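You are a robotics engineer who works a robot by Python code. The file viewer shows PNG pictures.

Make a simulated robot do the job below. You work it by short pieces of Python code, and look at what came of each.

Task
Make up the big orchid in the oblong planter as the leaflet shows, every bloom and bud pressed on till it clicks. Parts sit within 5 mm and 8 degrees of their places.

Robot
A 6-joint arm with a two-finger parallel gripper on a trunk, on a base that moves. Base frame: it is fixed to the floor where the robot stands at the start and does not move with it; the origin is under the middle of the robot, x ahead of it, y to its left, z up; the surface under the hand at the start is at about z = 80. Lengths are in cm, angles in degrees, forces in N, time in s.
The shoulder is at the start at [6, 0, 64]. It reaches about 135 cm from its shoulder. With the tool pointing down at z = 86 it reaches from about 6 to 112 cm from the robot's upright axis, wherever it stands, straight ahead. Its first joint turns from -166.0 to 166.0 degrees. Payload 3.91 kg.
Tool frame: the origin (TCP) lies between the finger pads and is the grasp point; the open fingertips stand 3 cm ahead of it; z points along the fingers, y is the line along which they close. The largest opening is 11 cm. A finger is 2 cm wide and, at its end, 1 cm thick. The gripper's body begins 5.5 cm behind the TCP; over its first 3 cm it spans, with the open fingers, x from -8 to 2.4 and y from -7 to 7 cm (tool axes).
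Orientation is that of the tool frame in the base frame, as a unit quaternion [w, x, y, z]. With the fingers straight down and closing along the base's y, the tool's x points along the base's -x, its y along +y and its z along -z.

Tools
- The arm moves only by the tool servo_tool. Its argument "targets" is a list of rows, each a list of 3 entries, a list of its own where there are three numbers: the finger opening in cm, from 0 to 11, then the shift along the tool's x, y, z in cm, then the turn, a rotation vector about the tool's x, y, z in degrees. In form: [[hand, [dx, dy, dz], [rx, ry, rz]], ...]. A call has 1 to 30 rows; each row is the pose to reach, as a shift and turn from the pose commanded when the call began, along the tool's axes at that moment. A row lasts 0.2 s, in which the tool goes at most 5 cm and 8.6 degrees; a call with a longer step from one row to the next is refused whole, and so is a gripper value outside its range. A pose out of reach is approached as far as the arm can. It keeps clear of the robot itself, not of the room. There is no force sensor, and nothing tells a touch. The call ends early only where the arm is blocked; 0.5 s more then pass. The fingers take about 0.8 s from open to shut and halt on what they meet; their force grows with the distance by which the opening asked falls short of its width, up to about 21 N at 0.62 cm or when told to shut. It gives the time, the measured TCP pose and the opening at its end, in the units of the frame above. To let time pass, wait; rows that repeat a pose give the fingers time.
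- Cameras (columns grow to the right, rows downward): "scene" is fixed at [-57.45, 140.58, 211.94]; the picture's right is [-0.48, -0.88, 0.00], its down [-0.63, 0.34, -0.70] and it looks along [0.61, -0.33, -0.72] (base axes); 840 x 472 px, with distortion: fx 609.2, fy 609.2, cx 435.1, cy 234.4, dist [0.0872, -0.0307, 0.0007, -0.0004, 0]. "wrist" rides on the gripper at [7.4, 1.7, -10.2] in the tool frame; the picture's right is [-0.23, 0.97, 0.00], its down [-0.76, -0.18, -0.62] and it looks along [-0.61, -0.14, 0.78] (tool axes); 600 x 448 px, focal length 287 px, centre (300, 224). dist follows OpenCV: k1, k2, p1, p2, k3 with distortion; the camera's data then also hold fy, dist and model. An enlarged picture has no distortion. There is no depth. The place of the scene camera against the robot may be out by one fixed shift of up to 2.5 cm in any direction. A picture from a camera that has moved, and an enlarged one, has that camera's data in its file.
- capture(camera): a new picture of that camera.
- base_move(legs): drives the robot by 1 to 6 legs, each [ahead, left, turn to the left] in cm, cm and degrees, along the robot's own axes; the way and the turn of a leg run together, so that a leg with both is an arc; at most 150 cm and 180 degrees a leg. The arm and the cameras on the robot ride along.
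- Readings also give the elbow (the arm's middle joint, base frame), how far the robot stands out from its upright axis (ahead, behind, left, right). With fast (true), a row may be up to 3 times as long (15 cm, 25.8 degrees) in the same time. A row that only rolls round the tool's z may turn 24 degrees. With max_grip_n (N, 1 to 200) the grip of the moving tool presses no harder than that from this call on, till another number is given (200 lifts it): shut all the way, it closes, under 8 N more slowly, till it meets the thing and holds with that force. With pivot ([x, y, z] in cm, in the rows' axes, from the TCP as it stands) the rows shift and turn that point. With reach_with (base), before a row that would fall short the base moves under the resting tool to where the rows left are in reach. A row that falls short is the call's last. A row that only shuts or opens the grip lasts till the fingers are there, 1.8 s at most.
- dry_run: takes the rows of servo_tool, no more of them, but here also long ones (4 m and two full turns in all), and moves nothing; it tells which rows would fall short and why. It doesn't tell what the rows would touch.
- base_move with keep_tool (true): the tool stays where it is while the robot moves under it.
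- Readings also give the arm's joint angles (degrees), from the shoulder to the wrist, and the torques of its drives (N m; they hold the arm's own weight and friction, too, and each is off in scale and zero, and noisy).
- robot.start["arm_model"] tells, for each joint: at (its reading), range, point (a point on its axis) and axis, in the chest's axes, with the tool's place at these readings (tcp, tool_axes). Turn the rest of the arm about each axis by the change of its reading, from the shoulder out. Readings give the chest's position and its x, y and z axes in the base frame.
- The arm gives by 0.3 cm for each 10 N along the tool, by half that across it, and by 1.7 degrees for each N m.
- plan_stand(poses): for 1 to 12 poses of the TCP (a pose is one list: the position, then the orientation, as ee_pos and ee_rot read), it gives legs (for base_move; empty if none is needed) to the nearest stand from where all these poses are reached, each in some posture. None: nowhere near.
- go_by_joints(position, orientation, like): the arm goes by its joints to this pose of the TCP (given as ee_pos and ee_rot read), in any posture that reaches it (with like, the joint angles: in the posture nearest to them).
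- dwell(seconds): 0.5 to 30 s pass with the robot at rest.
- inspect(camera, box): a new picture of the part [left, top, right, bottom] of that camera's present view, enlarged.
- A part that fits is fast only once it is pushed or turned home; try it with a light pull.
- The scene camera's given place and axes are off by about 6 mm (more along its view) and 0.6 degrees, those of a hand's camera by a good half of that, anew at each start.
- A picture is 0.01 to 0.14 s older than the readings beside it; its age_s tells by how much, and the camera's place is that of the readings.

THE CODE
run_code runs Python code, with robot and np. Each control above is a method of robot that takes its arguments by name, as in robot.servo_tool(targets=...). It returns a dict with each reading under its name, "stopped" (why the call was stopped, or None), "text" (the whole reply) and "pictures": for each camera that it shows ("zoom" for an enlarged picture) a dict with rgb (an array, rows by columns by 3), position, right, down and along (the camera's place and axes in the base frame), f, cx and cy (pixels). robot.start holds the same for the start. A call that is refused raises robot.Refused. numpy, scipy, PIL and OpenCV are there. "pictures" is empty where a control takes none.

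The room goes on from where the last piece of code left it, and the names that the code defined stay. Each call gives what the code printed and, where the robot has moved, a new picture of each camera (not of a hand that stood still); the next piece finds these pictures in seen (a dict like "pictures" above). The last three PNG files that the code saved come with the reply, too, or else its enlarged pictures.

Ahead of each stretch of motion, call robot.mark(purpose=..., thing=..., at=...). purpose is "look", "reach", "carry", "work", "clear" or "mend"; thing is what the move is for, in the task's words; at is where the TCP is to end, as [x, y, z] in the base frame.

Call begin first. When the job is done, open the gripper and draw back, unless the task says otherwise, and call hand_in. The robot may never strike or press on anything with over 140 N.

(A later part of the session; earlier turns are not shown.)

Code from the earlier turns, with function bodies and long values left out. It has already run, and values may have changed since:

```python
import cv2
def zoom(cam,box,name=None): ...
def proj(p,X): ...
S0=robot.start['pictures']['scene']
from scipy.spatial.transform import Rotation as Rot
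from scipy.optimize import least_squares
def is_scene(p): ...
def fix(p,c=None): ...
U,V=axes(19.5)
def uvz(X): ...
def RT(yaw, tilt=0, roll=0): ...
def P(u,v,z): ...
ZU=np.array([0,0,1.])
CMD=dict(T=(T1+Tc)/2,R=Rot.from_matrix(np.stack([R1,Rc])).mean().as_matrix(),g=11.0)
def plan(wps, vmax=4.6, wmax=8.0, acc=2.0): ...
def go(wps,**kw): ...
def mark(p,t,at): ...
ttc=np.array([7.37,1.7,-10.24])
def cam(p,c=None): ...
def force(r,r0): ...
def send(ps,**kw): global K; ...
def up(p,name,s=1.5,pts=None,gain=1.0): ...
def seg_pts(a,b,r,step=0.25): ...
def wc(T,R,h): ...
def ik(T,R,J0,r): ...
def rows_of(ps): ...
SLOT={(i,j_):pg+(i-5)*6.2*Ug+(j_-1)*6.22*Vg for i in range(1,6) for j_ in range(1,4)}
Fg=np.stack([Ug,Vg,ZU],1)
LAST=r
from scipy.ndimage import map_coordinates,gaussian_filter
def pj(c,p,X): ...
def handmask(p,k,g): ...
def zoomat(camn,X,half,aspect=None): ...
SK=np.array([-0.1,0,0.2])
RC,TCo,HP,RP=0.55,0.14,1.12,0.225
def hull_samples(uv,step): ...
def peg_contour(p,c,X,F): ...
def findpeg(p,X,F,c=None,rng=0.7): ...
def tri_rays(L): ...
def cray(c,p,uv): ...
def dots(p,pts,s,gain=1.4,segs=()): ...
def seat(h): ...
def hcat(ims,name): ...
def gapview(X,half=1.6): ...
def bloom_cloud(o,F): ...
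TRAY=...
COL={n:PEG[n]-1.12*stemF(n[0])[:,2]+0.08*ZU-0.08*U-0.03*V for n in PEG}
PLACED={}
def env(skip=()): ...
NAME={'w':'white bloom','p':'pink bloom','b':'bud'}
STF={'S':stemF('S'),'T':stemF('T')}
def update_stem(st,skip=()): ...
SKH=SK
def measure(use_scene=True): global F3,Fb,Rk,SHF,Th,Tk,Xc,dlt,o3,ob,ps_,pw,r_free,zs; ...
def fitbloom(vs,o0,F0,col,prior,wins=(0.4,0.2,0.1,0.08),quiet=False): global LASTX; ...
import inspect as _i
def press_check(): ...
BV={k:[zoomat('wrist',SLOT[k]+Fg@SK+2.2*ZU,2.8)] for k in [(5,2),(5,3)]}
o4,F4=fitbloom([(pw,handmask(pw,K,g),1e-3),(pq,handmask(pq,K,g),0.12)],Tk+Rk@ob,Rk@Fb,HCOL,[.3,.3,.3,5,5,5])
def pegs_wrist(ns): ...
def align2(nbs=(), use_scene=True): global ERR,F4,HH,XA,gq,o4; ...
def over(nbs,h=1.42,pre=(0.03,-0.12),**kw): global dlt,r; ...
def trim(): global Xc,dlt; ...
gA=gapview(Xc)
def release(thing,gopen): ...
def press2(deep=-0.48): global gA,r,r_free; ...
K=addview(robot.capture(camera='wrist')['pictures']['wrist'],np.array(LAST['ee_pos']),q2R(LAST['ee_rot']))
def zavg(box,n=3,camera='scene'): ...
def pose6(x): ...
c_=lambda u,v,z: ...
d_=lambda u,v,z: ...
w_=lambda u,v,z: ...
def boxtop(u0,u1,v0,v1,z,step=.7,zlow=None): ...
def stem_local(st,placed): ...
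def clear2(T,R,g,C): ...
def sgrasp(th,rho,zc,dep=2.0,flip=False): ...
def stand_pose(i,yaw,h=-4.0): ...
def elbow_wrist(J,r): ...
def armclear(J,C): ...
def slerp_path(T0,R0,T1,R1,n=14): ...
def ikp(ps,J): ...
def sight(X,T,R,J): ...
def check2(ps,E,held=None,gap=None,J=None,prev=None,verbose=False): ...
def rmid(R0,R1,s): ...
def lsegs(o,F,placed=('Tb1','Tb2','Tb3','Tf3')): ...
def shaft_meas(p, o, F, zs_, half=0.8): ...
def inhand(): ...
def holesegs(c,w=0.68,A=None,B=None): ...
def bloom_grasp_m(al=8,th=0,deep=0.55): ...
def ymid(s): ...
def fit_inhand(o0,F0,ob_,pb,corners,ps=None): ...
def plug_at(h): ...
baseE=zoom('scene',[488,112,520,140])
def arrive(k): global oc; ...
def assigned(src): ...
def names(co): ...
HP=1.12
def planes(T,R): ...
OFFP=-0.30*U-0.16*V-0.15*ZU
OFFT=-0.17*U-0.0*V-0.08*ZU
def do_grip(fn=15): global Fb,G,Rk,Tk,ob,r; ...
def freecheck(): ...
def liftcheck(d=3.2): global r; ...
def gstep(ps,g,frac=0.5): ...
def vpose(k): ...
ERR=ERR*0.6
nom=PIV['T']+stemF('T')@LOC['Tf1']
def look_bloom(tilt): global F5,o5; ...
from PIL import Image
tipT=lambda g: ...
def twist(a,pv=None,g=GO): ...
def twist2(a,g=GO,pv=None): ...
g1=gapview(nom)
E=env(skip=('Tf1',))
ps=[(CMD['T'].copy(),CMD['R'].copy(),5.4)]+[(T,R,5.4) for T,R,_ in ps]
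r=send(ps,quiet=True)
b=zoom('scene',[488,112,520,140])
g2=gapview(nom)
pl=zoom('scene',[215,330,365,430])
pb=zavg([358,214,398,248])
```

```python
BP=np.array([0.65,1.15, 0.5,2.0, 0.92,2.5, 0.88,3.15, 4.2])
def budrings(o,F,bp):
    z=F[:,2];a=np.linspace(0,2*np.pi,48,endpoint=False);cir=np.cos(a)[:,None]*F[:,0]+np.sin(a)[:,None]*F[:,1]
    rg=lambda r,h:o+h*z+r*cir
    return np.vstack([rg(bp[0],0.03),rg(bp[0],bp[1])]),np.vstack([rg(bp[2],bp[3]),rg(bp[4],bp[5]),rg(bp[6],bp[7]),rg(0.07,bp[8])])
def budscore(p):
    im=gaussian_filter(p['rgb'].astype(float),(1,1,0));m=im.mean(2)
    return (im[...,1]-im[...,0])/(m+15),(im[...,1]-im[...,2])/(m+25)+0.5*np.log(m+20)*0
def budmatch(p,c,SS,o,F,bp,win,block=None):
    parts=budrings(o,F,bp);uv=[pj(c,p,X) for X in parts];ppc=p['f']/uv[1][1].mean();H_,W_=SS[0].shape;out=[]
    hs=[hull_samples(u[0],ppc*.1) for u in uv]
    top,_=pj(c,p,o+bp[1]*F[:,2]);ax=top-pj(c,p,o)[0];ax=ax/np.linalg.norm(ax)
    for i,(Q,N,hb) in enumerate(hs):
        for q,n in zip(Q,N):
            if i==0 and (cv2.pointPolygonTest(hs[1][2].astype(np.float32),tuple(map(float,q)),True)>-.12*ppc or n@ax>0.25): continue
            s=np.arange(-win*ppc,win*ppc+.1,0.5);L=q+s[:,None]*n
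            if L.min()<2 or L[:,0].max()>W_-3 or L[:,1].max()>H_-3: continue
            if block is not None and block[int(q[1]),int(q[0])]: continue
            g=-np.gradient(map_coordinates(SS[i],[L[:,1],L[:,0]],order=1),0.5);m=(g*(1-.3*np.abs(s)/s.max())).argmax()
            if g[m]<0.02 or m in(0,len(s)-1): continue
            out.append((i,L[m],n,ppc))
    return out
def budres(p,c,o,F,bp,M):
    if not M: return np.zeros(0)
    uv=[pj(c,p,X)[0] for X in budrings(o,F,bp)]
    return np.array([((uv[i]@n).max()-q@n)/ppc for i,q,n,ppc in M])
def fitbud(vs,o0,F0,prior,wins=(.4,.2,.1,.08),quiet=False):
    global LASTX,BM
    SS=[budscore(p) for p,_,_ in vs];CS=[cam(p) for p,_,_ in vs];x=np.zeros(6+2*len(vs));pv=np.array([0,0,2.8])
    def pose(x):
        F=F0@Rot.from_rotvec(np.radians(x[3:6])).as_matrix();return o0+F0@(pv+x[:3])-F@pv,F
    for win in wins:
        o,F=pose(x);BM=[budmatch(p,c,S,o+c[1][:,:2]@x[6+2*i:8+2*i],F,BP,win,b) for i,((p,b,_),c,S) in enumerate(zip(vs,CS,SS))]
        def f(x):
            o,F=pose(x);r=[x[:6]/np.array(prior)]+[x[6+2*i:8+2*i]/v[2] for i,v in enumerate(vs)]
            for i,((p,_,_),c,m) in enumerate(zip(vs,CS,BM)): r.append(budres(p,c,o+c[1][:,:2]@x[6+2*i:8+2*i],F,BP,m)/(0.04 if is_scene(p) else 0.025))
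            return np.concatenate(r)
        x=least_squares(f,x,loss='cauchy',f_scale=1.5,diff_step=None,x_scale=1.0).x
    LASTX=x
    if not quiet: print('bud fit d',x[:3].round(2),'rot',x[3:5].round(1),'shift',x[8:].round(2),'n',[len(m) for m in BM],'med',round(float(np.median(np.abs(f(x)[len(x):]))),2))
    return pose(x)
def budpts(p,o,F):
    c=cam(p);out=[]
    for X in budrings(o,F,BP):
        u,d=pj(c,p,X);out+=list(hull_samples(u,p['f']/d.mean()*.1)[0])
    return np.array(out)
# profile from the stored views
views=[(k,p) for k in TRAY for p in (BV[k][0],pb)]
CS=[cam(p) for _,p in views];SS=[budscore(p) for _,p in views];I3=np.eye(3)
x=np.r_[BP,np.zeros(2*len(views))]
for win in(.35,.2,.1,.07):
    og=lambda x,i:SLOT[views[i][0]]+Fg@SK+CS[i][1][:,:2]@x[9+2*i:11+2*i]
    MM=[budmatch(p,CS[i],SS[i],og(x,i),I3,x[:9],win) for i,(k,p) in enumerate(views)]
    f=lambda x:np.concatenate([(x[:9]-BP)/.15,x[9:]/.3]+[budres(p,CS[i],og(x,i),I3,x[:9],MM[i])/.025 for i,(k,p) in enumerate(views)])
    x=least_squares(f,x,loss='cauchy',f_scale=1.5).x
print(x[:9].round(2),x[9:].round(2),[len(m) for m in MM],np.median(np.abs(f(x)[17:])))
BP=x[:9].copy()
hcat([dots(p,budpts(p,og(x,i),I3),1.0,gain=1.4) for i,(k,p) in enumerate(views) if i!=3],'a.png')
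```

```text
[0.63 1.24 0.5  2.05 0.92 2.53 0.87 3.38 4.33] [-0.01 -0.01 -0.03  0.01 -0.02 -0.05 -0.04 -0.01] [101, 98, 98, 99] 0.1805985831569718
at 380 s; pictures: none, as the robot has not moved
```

```python
def bud_cloud(o,F): return np.vstack([seg_pts(o+F@[0,0,.6],o+F@[0,0,2],0.65),seg_pts(o+F@[0,0,2.7],o+F@[0,0,3.3],0.95),np.r_[o+F@[0,0,4.1],.25][None]])
iS=update_stem('S');iT=update_stem('T',skip=('Ttip',));hcat([iS,iT],'b.png')
print({n:uvz(COL[n]) for n in('Stip','Ttip')})
E=env()
Spos=cam(S0)[0]
def budpose(foot,F,yaw,tilt,zt=1.7):
    # hand for a bud whose head middle (2.95 above the foot) lies at tool z=zt
    Rr=Rot.from_rotvec(np.cross(ZU,F[:,2])).as_matrix()@RT(yaw,tilt);return foot+2.95*F[:,2]-zt*Rr[:,2],Rr
def vis(T,R,g,X,C):
    d=(C-X)/np.linalg.norm(C-X);pts=np.c_[X+np.arange(.5,30,.3)[:,None]*d,np.zeros(99)]
    return min(clear2(T,R,g,pts).values())
print('U,V',U,V,'RT(110) x,y',uvz(RT(110)[:,0]),uvz(RT(110)[:,1]))
for n,tilts,yaws in(('Stip',(5,12,20),(95,110,125,140)),('Ttip',(5,-5,-15),(80,95,110,125))):
    for t in tilts:
        for y in yaws:
            T,R=budpose(COL[n],STF[n[0]],y,t);En=E[np.linalg.norm(E[:,:3]-T,axis=1)<34]
            c=clear2(T,R,3.0,En);c2=clear2(T,R,1.84,En);J,e=ik(T-OFFP,R,LAST['joint angles'],LAST)
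            T1=T+1.4*ZU
            print(n,t,y,'open',c,'shut',c2['finger'],planes(T,R)['wall'],'scene sees',vis(T1,R,1.84,COL[n]+.5*ZU,Spos),J[3:].round(0),round(e,2),'arm',armclear(J,E))
for k,tilts in(((5,2),(12,20,5,-5,-15)),((5,3),(12,5,-5,-15))):
    Ek=env(skip=(k,))
    for t in tilts:
        row=[]
        for y in(80,95,110,125,140):
            T,R=budpose(SLOT[k]+Fg@SK,np.eye(3),y,t);c=clear2(T,R,3.4,Ek[np.linalg.norm(Ek[:,:3]-T,axis=1)<34]);c.update(planes(T,R));m=min(c,key=c.get);J,e=ik(T-OFFT,R,LAST['joint angles'],LAST)
            row.append((y,m,float(c[m]),round(e,1),armclear(J,Ek)))
        print(k,t,row)
```

```text
stem S pitch/roll/yaw [-0.  -1.5 -0. ] shift [-0.   -0.    0.03] {'Stip': 0.02}
stem T pitch/roll/yaw [-0.  -0.3  0. ] shift [ 0.   -0.01  0.04] {}
{'Stip': array([87.88, 36.43, 99.71]), 'Ttip': array([ 87.92, -11.04, 106.26])}
U,V [0.94264149 0.33380686 0.        ] [-0.33380686  0.94264149  0.        ] RT(110) x,y [ 0.01 -1.    0.  ] [-1.   -0.01  0.  ]
Stip 5 95 open {'finger': -0.22, 'body': 3.86, 'gopro': 8.9, 'cam': 7.73, 'back': 9.61} shut 0.02 4.6 scene sees 0.71 [ 77.   2.  87. -65.] 0.0 arm 14.4
Stip 5 110 open {'finger': 0.41, 'body': 3.95, 'gopro': 9.55, 'cam': 7.69, 'back': 9.48} shut 0.43 4.9 scene sees 1.06 [ 76.   3.  88. -80.] 0.0 arm 14.3
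Stip 5 125 open {'finger': 1.01, 'body': 4.2, 'gopro': 10.02, 'cam': 6.82, 'back': 8.88} shut 0.92 4.4 scene sees 1.27 [ 75.   3.  90. -95.] 0.0 arm 14.2
Stip 5 140 open {'finger': 1.41, 'body': 4.29, 'gopro': 10.02, 'cam': 6.42, 'back': 8.84} shut 0.92 4.1 scene sees 0.87 [  75.    2.   91. -110.] 0.0 arm 14.1
Stip 12 95 open {'finger': -0.35, 'body': 3.55, 'gopro': 8.61, 'cam': 6.73, 'back': 8.89} shut -0.06 4.8 scene sees 0.73 [ 79.   9.  83. -67.] 0.0 arm 13.8
Stip 12 110 open {'finger': 0.12, 'body': 3.42, 'gopro': 9.24, 'cam': 6.49, 'back': 8.31} shut 0.17 4.9 scene sees 1.05 [ 77.  10.  87. -82.] 0.0 arm 13.7
Stip 12 125 open {'finger': 0.73, 'body': 3.59, 'gopro': 9.72, 'cam': 5.58, 'back': 7.58} shut 0.73 4.0 scene sees 1.28 [ 75.  10.  90. -97.] 0.0 arm 13.5
Stip 12 140 open {'finger': 1.16, 'body': 3.75, 'gopro': 10.05, 'cam': 5.1, 'back': 7.52} shut 0.9 3.3 scene sees 1.51 [  74.    9.   94. -111.] 0.0 arm 13.4
Stip 20 95 open {'finger': -0.5, 'body': 3.15, 'gopro': 8.29, 'cam': 5.33, 'back': 7.2} shut -0.16 5.2 scene sees 0.8 [ 81.  17.  80. -71.] 0.0 arm 12.8
Stip 20 110 open {'finger': -0.23, 'body': 2.86, 'gopro': 8.87, 'cam': 4.75, 'back': 6.83} shut -0.1 4.9 scene sees 1.08 [ 78.  18.  86. -85.] 0.0 arm 12.5
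Stip 20 125 open {'finger': 0.37, 'body': 2.82, 'gopro': 9.33, 'cam': 3.97, 'back': 6.18} shut 0.37 3.5 scene sees 1.33 [ 75.  17.  91. -99.] 0.0 arm 12.2
Stip 20 140 open {'finger': 0.8, 'body': 2.96, 'gopro': 9.64, 'cam': 3.67, 'back': 6.09} shut 0.77 2.1 scene sees 1.55 [  73.   16.   97. -113.] 0.0 arm 12.2
Ttip 5 80 open {'finger': 1.43, 'body': 4.52, 'gopro': 1.8, 'cam': 13.96, 'back': 9.0} shut 0.94 1.8 scene sees 1.29 [ 57.   7. 101. -85.] 0.0 arm 14.1
Ttip 5 95 open {'finger': 1.35, 'body': 4.66, 'gopro': 1.78, 'cam': 14.12, 'back': 8.98} shut 0.94 4.3 scene sees 1.48 [  56.    7.  102. -100.] 0.0 arm 13.9
Ttip 5 110 open {'finger': 0.75, 'body': 4.65, 'gopro': 2.43, 'cam': 13.33, 'back': 9.31} shut 0.77 4.7 scene sees 1.7 [  55.    7.  104. -115.] 0.0 arm 13.7
Ttip 5 125 open {'finger': 0.03, 'body': 4.34, 'gopro': 2.47, 'cam': 12.41, 'back': 9.48} shut 0.25 4.0 scene sees 1.85 [  54.    6.  105. -130.] 0.0 arm 13.5
Ttip -5 80 open {'finger': 1.43, 'body': 3.45, 'gopro': -0.08, 'cam': 13.4, 'back': 7.12} shut 0.94 1.1 scene sees 1.21 [ 56.  -3. 102. -85.] 0.0 arm 13.3
Ttip -5 95 open {'finger': 1.01, 'body': 3.77, 'gopro': -0.06, 'cam': 13.57, 'back': 7.14} shut 0.94 3.9 scene sees 1.48 [ 57.  -3. 100. -99.] 0.0 arm 13.4
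Ttip -5 110 open {'finger': 0.38, 'body': 3.93, 'gopro': 1.08, 'cam': 13.27, 'back': 7.69} shut 0.42 4.7 scene sees 1.66 [  58.   -3.   99. -114.] 0.0 arm 13.6
Ttip -5 125 open {'finger': -0.24, 'body': 3.86, 'gopro': 1.13, 'cam': 12.89, 'back': 8.22} shut 0.03 4.4 scene sees 1.62 [  59.   -2.   97. -129.] 0.0 arm 13.7
Ttip -15 80 open {'finger': 1.03, 'body': 2.43, 'gopro': -0.81, 'cam': 12.79, 'back': 5.35} shut 0.9 0.2 scene sees 1.22 [ 56. -13. 103. -84.] 0.0 arm 12.2
Ttip -15 95 open {'finger': 0.59, 'body': 2.72, 'gopro': -1.22, 'cam': 13.01, 'back': 5.4} shut 0.59 3.5 scene sees 1.52 [ 59. -13.  98. -98.] 0.0 arm 12.6
Ttip -15 110 open {'finger': -0.04, 'body': 2.75, 'gopro': -0.54, 'cam': 12.82, 'back': 5.87} shut 0.05 4.7 scene sees 1.68 [  61.  -12.   94. -113.] 0.0 arm 12.9
Ttip -15 125 open {'finger': -0.44, 'body': 2.74, 'gopro': -0.56, 'cam': 12.58, 'back': 6.17} shut -0.09 4.8 scene sees -0.26 [  64.  -10.   89. -127.] 0.0 arm 13.2
(5, 2) 12 [(80, 'wall', 1.5, np.float64(0.0), 16.0), (95, 'wall', 3.7, np.float64(0.0), 16.2), (110, 'wall', 3.8, np.float64(0.0), 16.0), (125, 'wall', 2.7, np.float64(0.0), 16.0), (140, 'wall', 2.1, np.float64(0.0), 16.1)]
(5, 2) 20 [(80, 'wall', 2.1, np.float64(0.0), 14.8), (95, 'finger', 3.7, np.float64(0.0), 14.5), (110, 'wall', 3.8, np.float64(0.0), 14.5), (125, 'wall', 2.3, np.float64(0.0), 14.6), (140, 'wall', 0.6, np.float64(0.0), 14.7)]
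(5, 2) 5 [(80, 'wall', 1.0, np.float64(0.0), 16.1), (95, 'wall', 3.5, np.float64(0.0), 16.1), (110, 'wall', 3.9, np.float64(0.0), 16.1), (125, 'wall', 3.1, np.float64(0.0), 16.1), (140, 'wall', 2.9, np.float64(0.0), 16.1)]
(5, 2) -5 [(80, 'wall', 0.2, np.float64(0.0), 13.7), (95, 'wall', 3.1, np.float64(0.0), 13.5), (110, 'gopro', 3.0, np.float64(0.0), 13.5), (125, 'gopro', 3.11, np.float64(0.0), 13.6), (140, 'finger', 3.43, np.float64(0.0), 13.8)]
(5, 2) -15 [(80, 'wall', -0.7, np.float64(0.0), 10.4), (95, 'wall', 2.6, np.float64(0.0), 9.8), (110, 'gopro', 2.21, np.float64(0.0), 9.7), (125, 'gopro', 2.37, np.float64(0.0), 10.1), (140, 'finger', 3.19, np.float64(0.0), 10.9)]
(5, 3) 12 [(80, 'wall', 1.6, np.float64(0.0), 13.4), (95, 'gopro', 2.56, np.float64(0.0), 13.7), (110, 'gopro', 2.88, np.float64(0.0), 13.7), (125, 'gopro', 2.6, np.float64(0.0), 13.5), (140, 'wall', 2.2, np.float64(0.0), 13.1)]
(5, 3) 5 [(80, 'wall', 1.1, np.float64(0.0), 11.1), (95, 'gopro', 1.49, np.float64(0.0), 11.3), (110, 'gopro', 1.91, np.float64(0.0), 11.3), (125, 'gopro', 1.52, np.float64(0.0), 11.2), (140, 'gopro', 1.7, np.float64(0.0), 11.0)]
(5, 3) -5 [(80, 'wall', 0.3, np.float64(0.0), 7.9), (95, 'gopro', -0.4, np.float64(0.0), 7.7), (110, 'gopro', -0.06, np.float64(0.0), 7.7), (125, 'gopro', -0.39, np.float64(0.0), 7.8), (140, 'gopro', -0.04, np.float64(0.0), 8.1)]
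(5, 3) -15 [(80, 'wall', -0.6, np.float64(0.0), 4.7), (95, 'back', -1.48, np.float64(0.0), 4.1), (110, 'back', -1.67, np.float64(0.0), 4.0), (125, 'back', -1.63, np.float64(0.0), 4.5), (140, 'gopro', -1.24, np.float64(0.0), 5.4)]
at 380 s; pictures: none, as the robot has not moved
```

View /tmp/a.png

```text
The path /tmp/a.png does not exist. Please provide a valid path.
```

```python
CUR=(5,2);foot0=SLOT[CUR]+Fg@SK
Gv,Rg=budpose(foot0,np.eye(3),122,5);G=Gv-OFFT
R0_=CMD['R'].copy();T0_=CMD['T'].copy()
wps=[dict(T=T0_+1.3*ZU+2.5*V-0.3*U,R=rmid(R0_,Rg,0.1),b=1.2),dict(T=P(88.7,46,113),R=Rg,g=3.6,b=12),dict(T=G+9*ZU-0.3*V,b=5),dict(T=G+3.5*ZU,b=0.5),dict(T=G,v=1.6)]
ps=plan(wps)
m,Js=check2(ps,env(),verbose=True)
print(robot.dry_run(targets=rows_of(ps))['text'])
```

```text
0 [ 90.41   6.86 116.71] [ 59. -17.  98. -88.] {'finger': 1.52, 'wall': 2.3} 
1 [ 90.18   9.94 117.23] [ 59. -15.  99. -89.] {'finger': 2.57, 'wall': 2.6} 
2 [ 90.   14.4 116.7] [ 60. -13. 100. -88.] {'wall': 2.8} 
3 [ 89.81  18.89 116.18] [ 61. -10. 100. -87.] {} 
4 [ 89.63  23.39 115.65] [ 61.  -8. 100. -87.] {} 
5 [ 89.44  27.88 115.12] [ 61.  -5. 101. -86.] {} 
6 [ 89.26  32.38 114.6 ] [ 61.  -3. 101. -86.] {} 
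7 [ 89.08  36.86 113.97] [ 61.  -0. 101. -85.] {} 
8 [ 88.94  41.25 112.87] [ 61.   2. 100. -84.] {} 
9 [ 88.84  45.47 111.24] [ 62.   3.  99. -83.] {} 
10 [ 88.79  49.45 109.09] [ 63.   4.  97. -82.] {} 
11 [ 88.78  53.14 106.48] [ 64.   5.  94. -80.] {} 
12 [ 88.81  56.55 103.49] [ 66.   5.  91. -78.] {} 
13 [ 88.85  59.92 100.46] [ 67.   5.  89. -76.] {} 
14 [88.88 63.27 97.42] [ 68.   5.  86. -74.] {} 
15 [88.91 65.95 93.8 ] [ 69.   5.  83. -73.] {} 
16 [88.91 66.48 90.33] [ 72.   5.  79. -73.] {'finger': 2.45} 
17 [88.91 66.54 88.5 ] [ 74.   5.  78. -73.] {'finger': 1.14} 
18 [88.91 66.54 86.93] [ 75.   5.  76. -73.] {'finger': 0.85} 
19 [88.91 66.54 85.77] [ 76.   5.  75. -73.] {'finger': 0.85} 
clear {'finger': (0.85, 18), 'body': (5.8, 19), 'gopro': (3.94, 19), 'cam': (12.65, 19), 'back': (8.97, 19), 'wall': (2.3, 0), 'table': (10.5, 19), 'arm': (15.4, 19)} rows 20 max joint step [3. 2. 0. 3. 3. 3. 2.]
every row is in reach
at 380 s; pictures: scene, wrist
```

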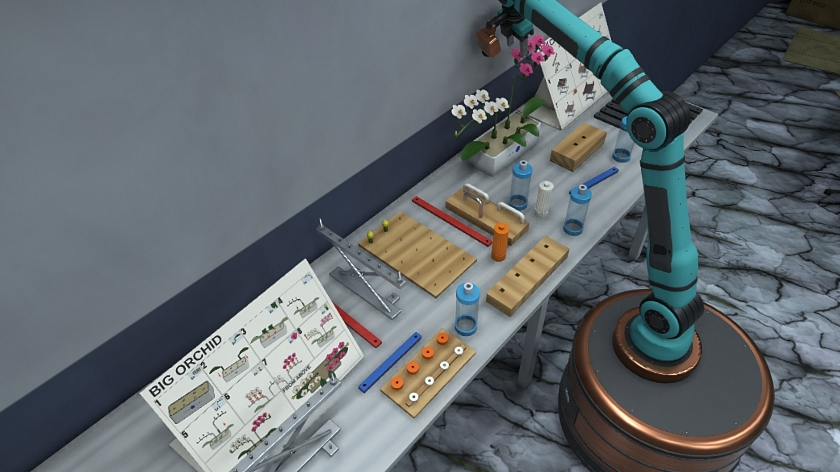

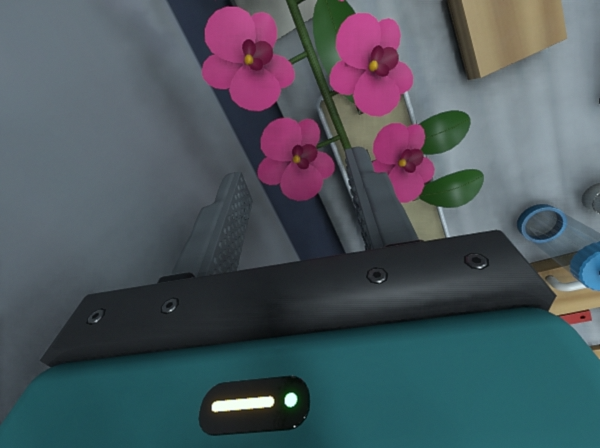

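```python
ps=gstep(ps,3.6,0.4)
mark('reach','bud',G);r=send(ps,max_grip_n=18)
def seebud(o0,F0,prior,scene_sigma=0.15,half=3.2):
    g=LAST['finger_gap'];c=o0+2*F0[:,2]
    pw=zoomat('wrist',c,half);pq=zoomat('scene',c,4.0)
    o,F=fitbud([(pw,handmask(pw,K,g),1e-3),(pq,handmask(pq,K,g),scene_sigma)],o0,F0,prior)
    sh=cam(pq)[1][:,:2]@LASTX[8:10]
    return o,F,[dots(pw,budpts(pw,o,F),1.2,gain=1.4),dots(pq,budpts(pq,o+sh,F),1.1,gain=1.5)]
o1,F1,ims=seebud(foot0,np.eye(3),[.3,.3,.1,.5,.5,1e-3]);hcat(ims,'a.png')
Tk,Rk=vpose(K);print('head in tool',(Rk.T@(o1+2.95*F1[:,2]-Tk)).round(2),'foot',uvz(o1))
```

```text
t 384.7 rows 20 cmd [88.91 66.54 85.77] ee-cmd [-0.23 -0.11 -0.12] [ 0.03 -0.13 -0.3 ] cam-cmd [-0.37 -0.17 -0.04] [-0.07 -0.03 -0.28] gap 3.63 
  J [-30.0, 26.3, 0.0, 77.3, 5.0, 74.6, -73.9] tq [0.22, -55.41, -0.78, -21.06, 0.26, -0.32, -0.15]
bud fit d [-0.02 -0.02  0.02] rot [ 0.  -0.2] shift [-0.07  0.02] n [89, 89] med 0.11
head in tool [-0.1  -0.13  1.69] foot [88.69 66.67 81.07]
at 385 s; pictures: scene, wrist, a.png
```

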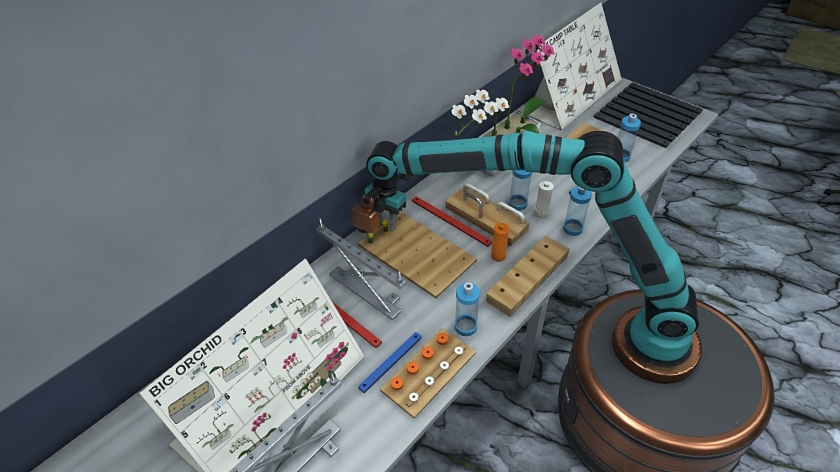

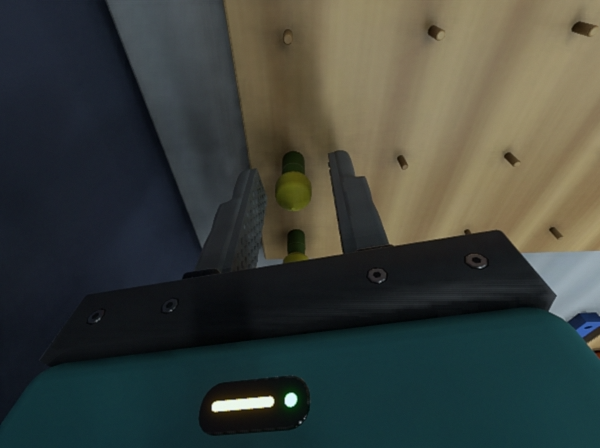

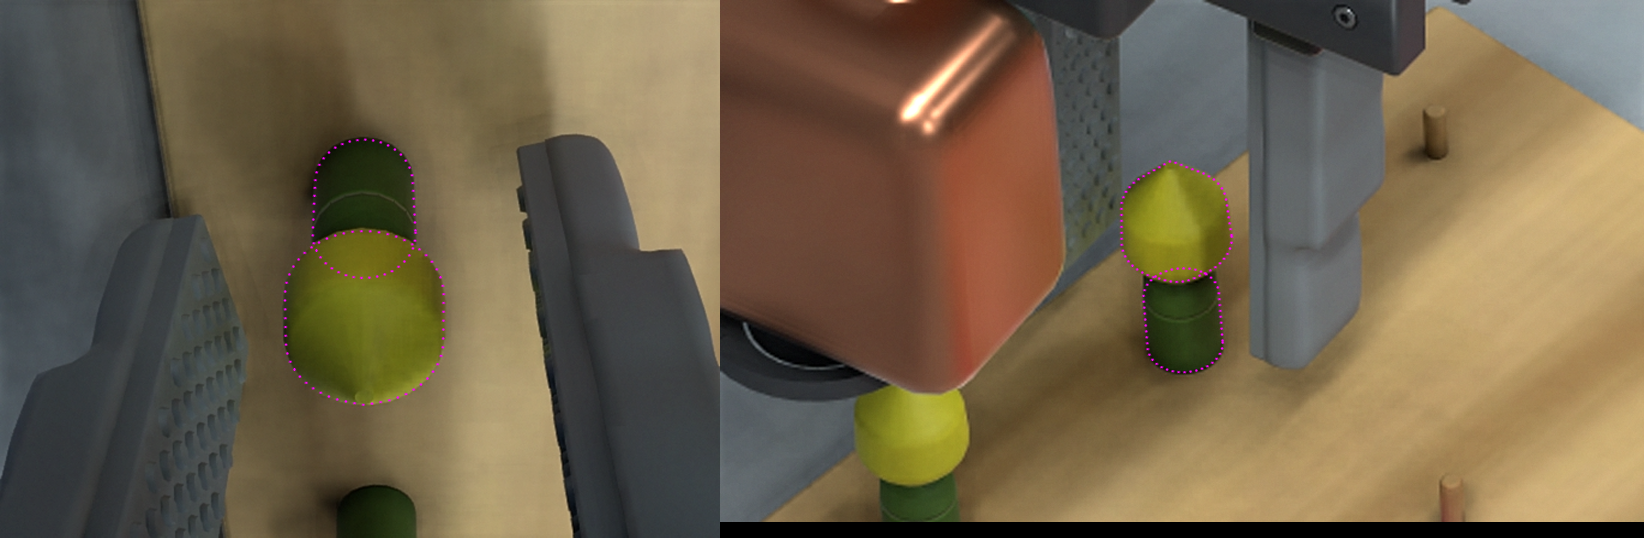

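```python
hd=Rk.T@(o1+2.95*F1[:,2]-Tk);G=CMD['T']+CMD['R']@np.array([hd[0],hd[1],0]);r0=LAST
mark('reach','bud',G);r=send([(G,Rg,0),(G,Rg,0)],max_grip_n=18);print(force(r,r0)[0])
o2,F2,ims=seebud(o1,F1,[.3,.3,.15,5,5,1e-3]);hcat(ims,'a.png')
Tk,Rk=vpose(K);ob,Fb=Rk.T@(o2-Tk),Rk.T@F2;print('head in tool',(ob+2.95*Fb[:,2]).round(2),'axis',Fb[:,2].round(3),'foot',uvz(o2))
HCOL='b';TRAY.pop(CUR);TGT='Stip'
def budhand(foot,z,yaw):
    # hand pose (seen frame) that puts the held bud's foot there, its axis along z
    R=RT(yaw,np.degrees(np.arctan2(-Fb[0,2],-Fb[2,2]))*0+TILT);a=R@Fb[:,2];w=np.cross(a,z)
    R=Rot.from_rotvec(w/max(np.linalg.norm(w),1e-9)*np.arcsin(np.linalg.norm(w))).as_matrix()@R
    return foot-R@ob,R
TILT=5
heldc=bud_cloud(ob,Fb);zs=STF['S'][:,2]
for h,dv in((1.6,0),(1.8,0.9),(2.2,1.2)):
    T,R=budhand(COL[TGT]+h*zs+dv*V,zs,127);Cw=T+R@ttc
    def seen_(X,C,cl):
        d=(C-X)/np.linalg.norm(C-X);pts=X+np.arange(.6,14,.1)[:,None]*d
        return round(float((np.linalg.norm(pts[:,None]-cl[None,:,:3],axis=2)-cl[None,:,3]).min()),2)
    bl=np.vstack([bloom_cloud(*PLACED[n]) for n in('Sf3','Sb3')])
    print(h,dv,'wrist: bud',seen_(COL[TGT],Cw,wc(T,R,heldc)),seen_(COL[TGT]+HP*zs,Cw,wc(T,R,heldc)),'blooms',seen_(COL[TGT],Cw,bl),'hand',vis(T,R,1.84,COL[TGT],Cw+0),'scene',vis(T,R,1.84,COL[TGT]+.5*ZU,Spos),vis(T,R,1.84,T+R@ob,Spos))
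```

```text
t 385.5 rows 2 cmd [89.01 66.66 85.78] ee-cmd [-0.27 -0.2  -0.01] [-0.01  0.02 -0.15] cam-cmd [-0.26 -0.25 -0.04] [-0.14  0.1  -0.24] gap 1.76 
  J [-30.1, 26.5, 0.0, 77.0, 4.9, 74.8, -73.8] tq [-0.23, -53.95, -0.34, -20.66, 0.18, -0.15, -0.12]
[-1.  -1.3  1.6]
bud fit d [ 0.03 -0.05  0.03] rot [-0.3 -0.1] shift [-0.11  0.09] n [52, 36] med 0.06
head in tool [-0.04  0.02  1.71] axis [-0.092  0.002 -0.996] foot [88.7 66.6 81.1]
1.6 0 wrist: bud 0.41 -0.1 blooms 0.67 hand -1.28 scene 1.44 0.71
1.8 0.9 wrist: bud 1.22 0.75 blooms 0.81 hand -1.19 scene 1.06 0.7
2.2 1.2 wrist: bud 1.61 1.18 blooms 0.88 hand -1.21 scene 1.17 0.7
at 386 s; pictures: scene, wrist, a.png
```

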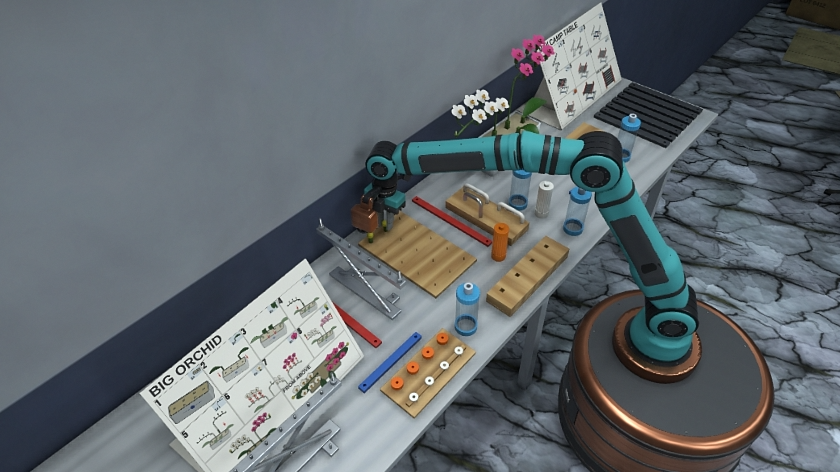

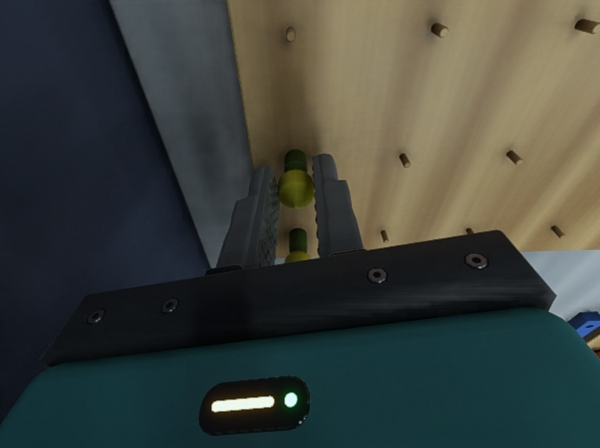

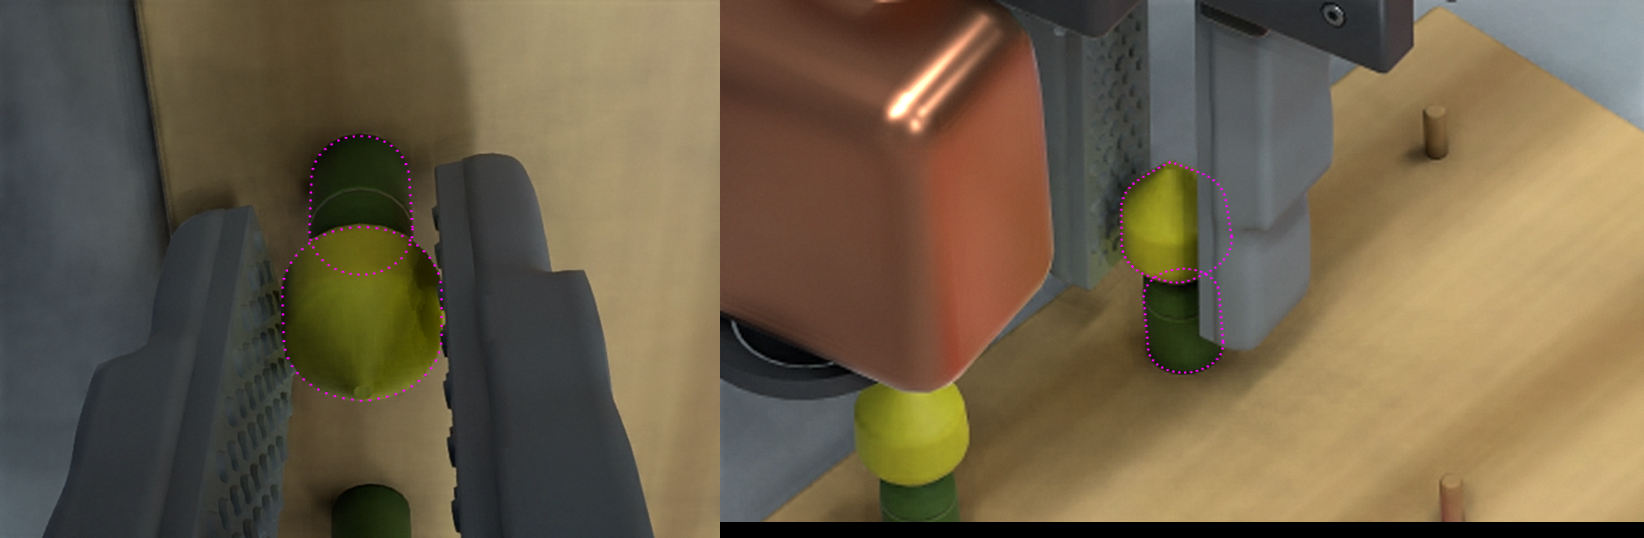

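```python
Hv,RH=budhand(COL[TGT]+1.7*zs,zs,127);H=Hv-OFFP;G=CMD['T'].copy()
ps=plan([dict(T=G+2.2*ZU,v=1.5,b=.8),dict(T=P(88.6,60,101),b=8),dict(T=H+2.2*ZU+3.0*V,R=RH,b=2.5),dict(T=H+0.5*ZU,b=0.4),dict(T=H,v=0.8)])
m,Js=check2(ps[1:],env(),heldc,LAST['finger_gap'],prev=ps[0])
t=robot.dry_run(targets=rows_of(ps))['text'];print(t);assert m>0.25 and 'every row' in t
mark('carry','bud',H);r=send(ps)
def budalign(use_scene=True,scene_peg=True):
    global ERR,HH,XA,ob,Fb,o4,F4,Tk,Rk,SHF
    n=TGT;F=STF[n[0]];Tk,Rk=vpose(K);g=LAST['finger_gap']
    pw=zoomat('wrist',Tk+Rk@ob+1.0*ZU,3.2);pq=zavg([int(x) for x in np.r_[proj(fix(S0),COL[n]+2.2*ZU)-[14,11],proj(fix(S0),COL[n]+2.2*ZU)+[14,11]]])
    o4,F4=fitbud([(pw,handmask(pw,K,g),1e-3),(pq,handmask(pq,K,g),0.25)],Tk+Rk@ob,Rk@Fb,[.06,.06,.06,2,2,1e-3])
    cs=cam(pq);sh=cs[1][:,:2]@LASTX[8:10];csh=(cs[0]-sh,cs[1]);SHF=sh
    p2=zoomat('wrist',COL[n]+0.5*ZU,1.5);uw,cw=findpeg(p2,COL[n],F,rng=.45);rw=cray(cam(p2),p2,uw)
    Xz=rw[0]+rw[1]*(COL[n][2]-sh[2]-rw[0][2])/rw[1][2]
    def er(X): h=(o4-X)@F[:,2];return o4-X-h*F[:,2],h
    print('wrist+height',uvz(er(Xz)[0]),'h',round(er(Xz)[1],2),'peg',uvz(Xz),'model',uvz(COL[n]-sh),uvz(er(COL[n]-sh)[0]));XA=Xz;cs_=peg_contour(pq,cs,COL[n],F)[0]
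    if scene_peg:
        us,cs_=findpeg(pq,COL[n],F,rng=.3);X,res=tri_rays([(*rw,4),(*cray(csh,pq,us),1)])
        print('stereo',uvz(er(X)[0]),'h',round(er(X)[1],2),res)
        if use_scene and res[1]<.1 and abs(X[2]-Xz[2])<.25: XA=X
    ERR,HH=er(XA);print('axis off',np.degrees(uvz(np.cross(F[:,2],F4[:,2])*100)/100).round(1))
    hcat([dots(pw,budpts(pw,o4,F4),1.0,gain=1.4),dots(p2,cw,.8,gain=1.5),dots(pq,np.vstack([cs_,budpts(pq,o4+sh,F4)]),1.1,gain=1.6)],'a.png')
budalign()
```

```text
clear {'finger': (1.19, 11), 'body': (5.87, 11), 'gopro': (5.64, 0), 'cam': (8.29, 11), 'back': (9.31, 0), 'wall': (3.2, 0), 'table': (12.2, 0), 'held': (0.52, 11), 'hwall': (9.7, 0), 'htable': (3.4, 0), 'arm': (15.8, 11)} rows 12 max joint step [3. 2. 0. 2. 0. 3. 4.]
every row is in reach
t 388.6 rows 13 cmd [ 88.1   36.63 106.22] ee-cmd [-0.21 -0.05  0.12] [-0.19  0.24  0.01] cam-cmd [-0.16 -0.08  0.15] [-0.15  0.18  0.08] gap 1.75 
  J [-10.6, 14.3, 0.0, 73.4, 2.8, 91.9, -96.6] tq [-0.14, -42.29, -0.73, -21.77, 0.15, -0.35, -0.03]
bud fit d [0.02 0.01 0.01] rot [-0.5  1. ] shift [-0.07  0.02] n [47, 21] med 0.12
wrist+height [0.17 0.03 0.  ] h 1.98 peg [87.79 36.45 99.72] model [87.84 36.37 99.72] [ 0.13  0.11 -0.  ]
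stereo [0.17 0.04 0.  ] h 1.95 [0.0, 0.0]
axis off [-0.5  1.2 -0.1]
at 389 s; pictures: scene, wrist
```

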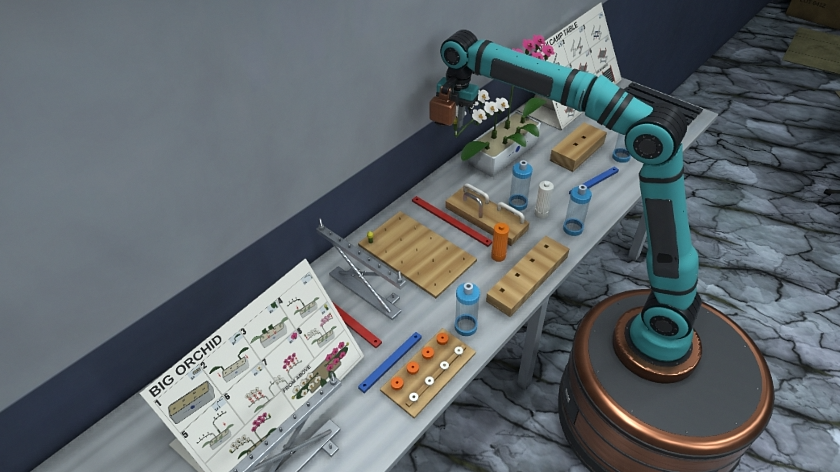

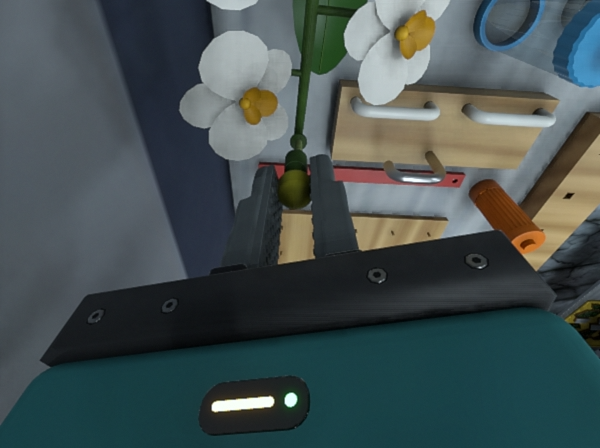

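```python
budalign()
import os; print(os.getcwd(), [(f,os.path.getmtime(f)) for f in('a.png','b.png')])
Image.open('a.png').save('d.png')
```

```text
bud fit d [0.02 0.01 0.01] rot [-0.4  1. ] shift [-0.07  0.02] n [47, 21] med 0.14
wrist+height [0.17 0.03 0.  ] h 1.98 peg [87.79 36.45 99.72] model [87.84 36.37 99.72] [ 0.13  0.11 -0.  ]
stereo [0.17 0.05 0.  ] h 1.95 [0.0, 0.01]
axis off [-0.4  1.1 -0.1]
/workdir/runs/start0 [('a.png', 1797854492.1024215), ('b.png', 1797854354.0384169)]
at 389 s; pictures: none, as the robot has not moved
```

View /workdir/runs/start0/a.png

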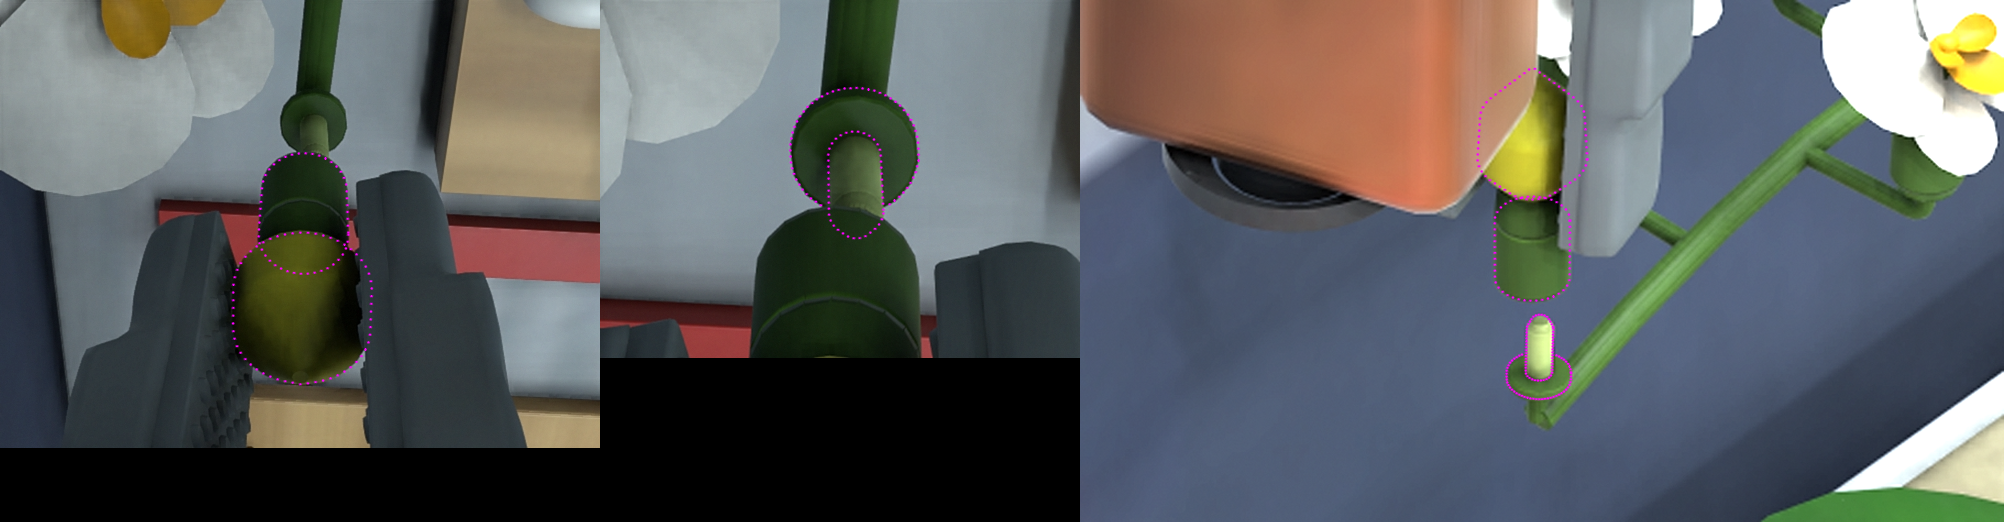

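```python
_hcat=hcat
def hcat(ims,name):
    w=sum(i.shape[1] for i in ims)
    if w>1900: ims=[cv2.resize(i,None,fx=1900/w,fy=1900/w,interpolation=cv2.INTER_AREA) for i in ims]
    _hcat(ims,name)
Th=CMD['T'].copy();dlt=-ERR-HH*zs;Xc=XA
mark('carry','bud',seat(1.42));r=go([dict(T=seat(1.42),v=0.5)],acc=1.2,quiet=True)
budalign()
```

```text
bud fit d [ 0.01  0.01 -0.  ] rot [-0.3  0.9] shift [-0.07 -0.04] n [48, 19] med 0.12
wrist+height [-0.03 -0.02 -0.  ] h 1.33 peg [87.78 36.45 99.68] model [87.81 36.4  99.68] [-0.06  0.03 -0.  ]
stereo [-0.03 -0.02 -0.  ] h 1.32 [0.0, 0.01]
axis off [-0.3  1.  -0. ]
at 390 s; pictures: scene, wrist, a.png
```

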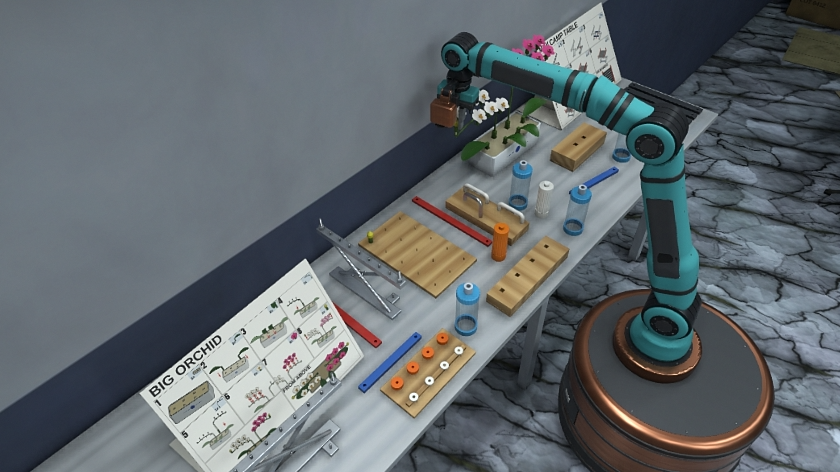

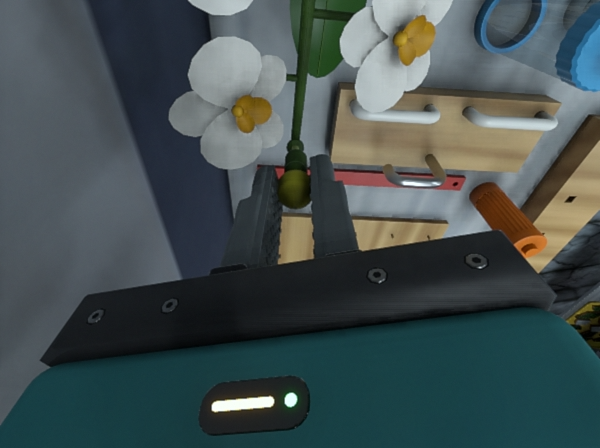

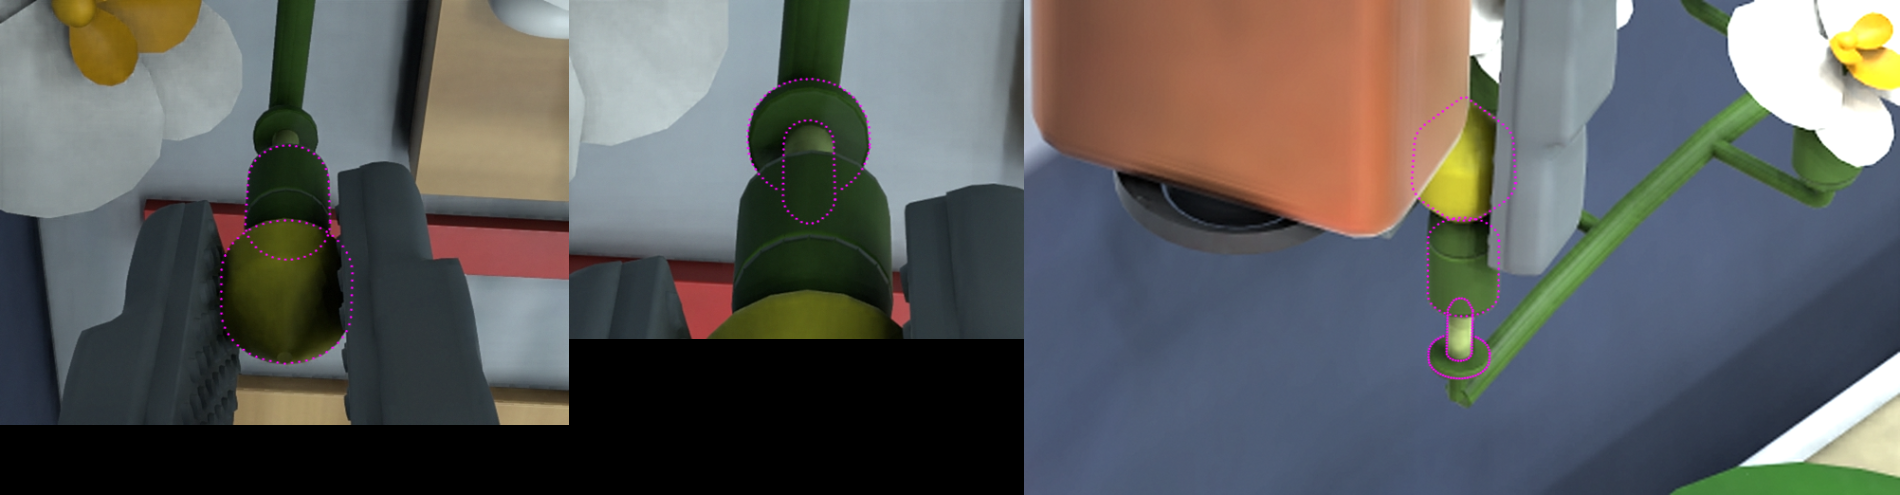

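```python
trim();print(press_check())
base0=zavg([462,112,520,175])
ok=press2(-0.5)
b=zavg([462,112,520,175]);hcat([up(base0,None,1.1,gain=1.3),up(b,None,1.1,gain=1.3)],'b.png')
up(gA,'a.png',1.5,gain=2.0)
```

```text
clearance {'finger': (0.69, 3), 'body': (4.0, 3), 'gopro': (9.88, 3), 'cam': (6.52, 3), 'wall': (np.float64(4.3), 0)} rows 4
0.69
engaged [ 2.6 -0.3  0.1] [-0.2  -0.17  0.06]
pressed [-0.6  7.2  7.7] give 0.23
at 392 s; pictures: scene, wrist, b.png, a.png
```

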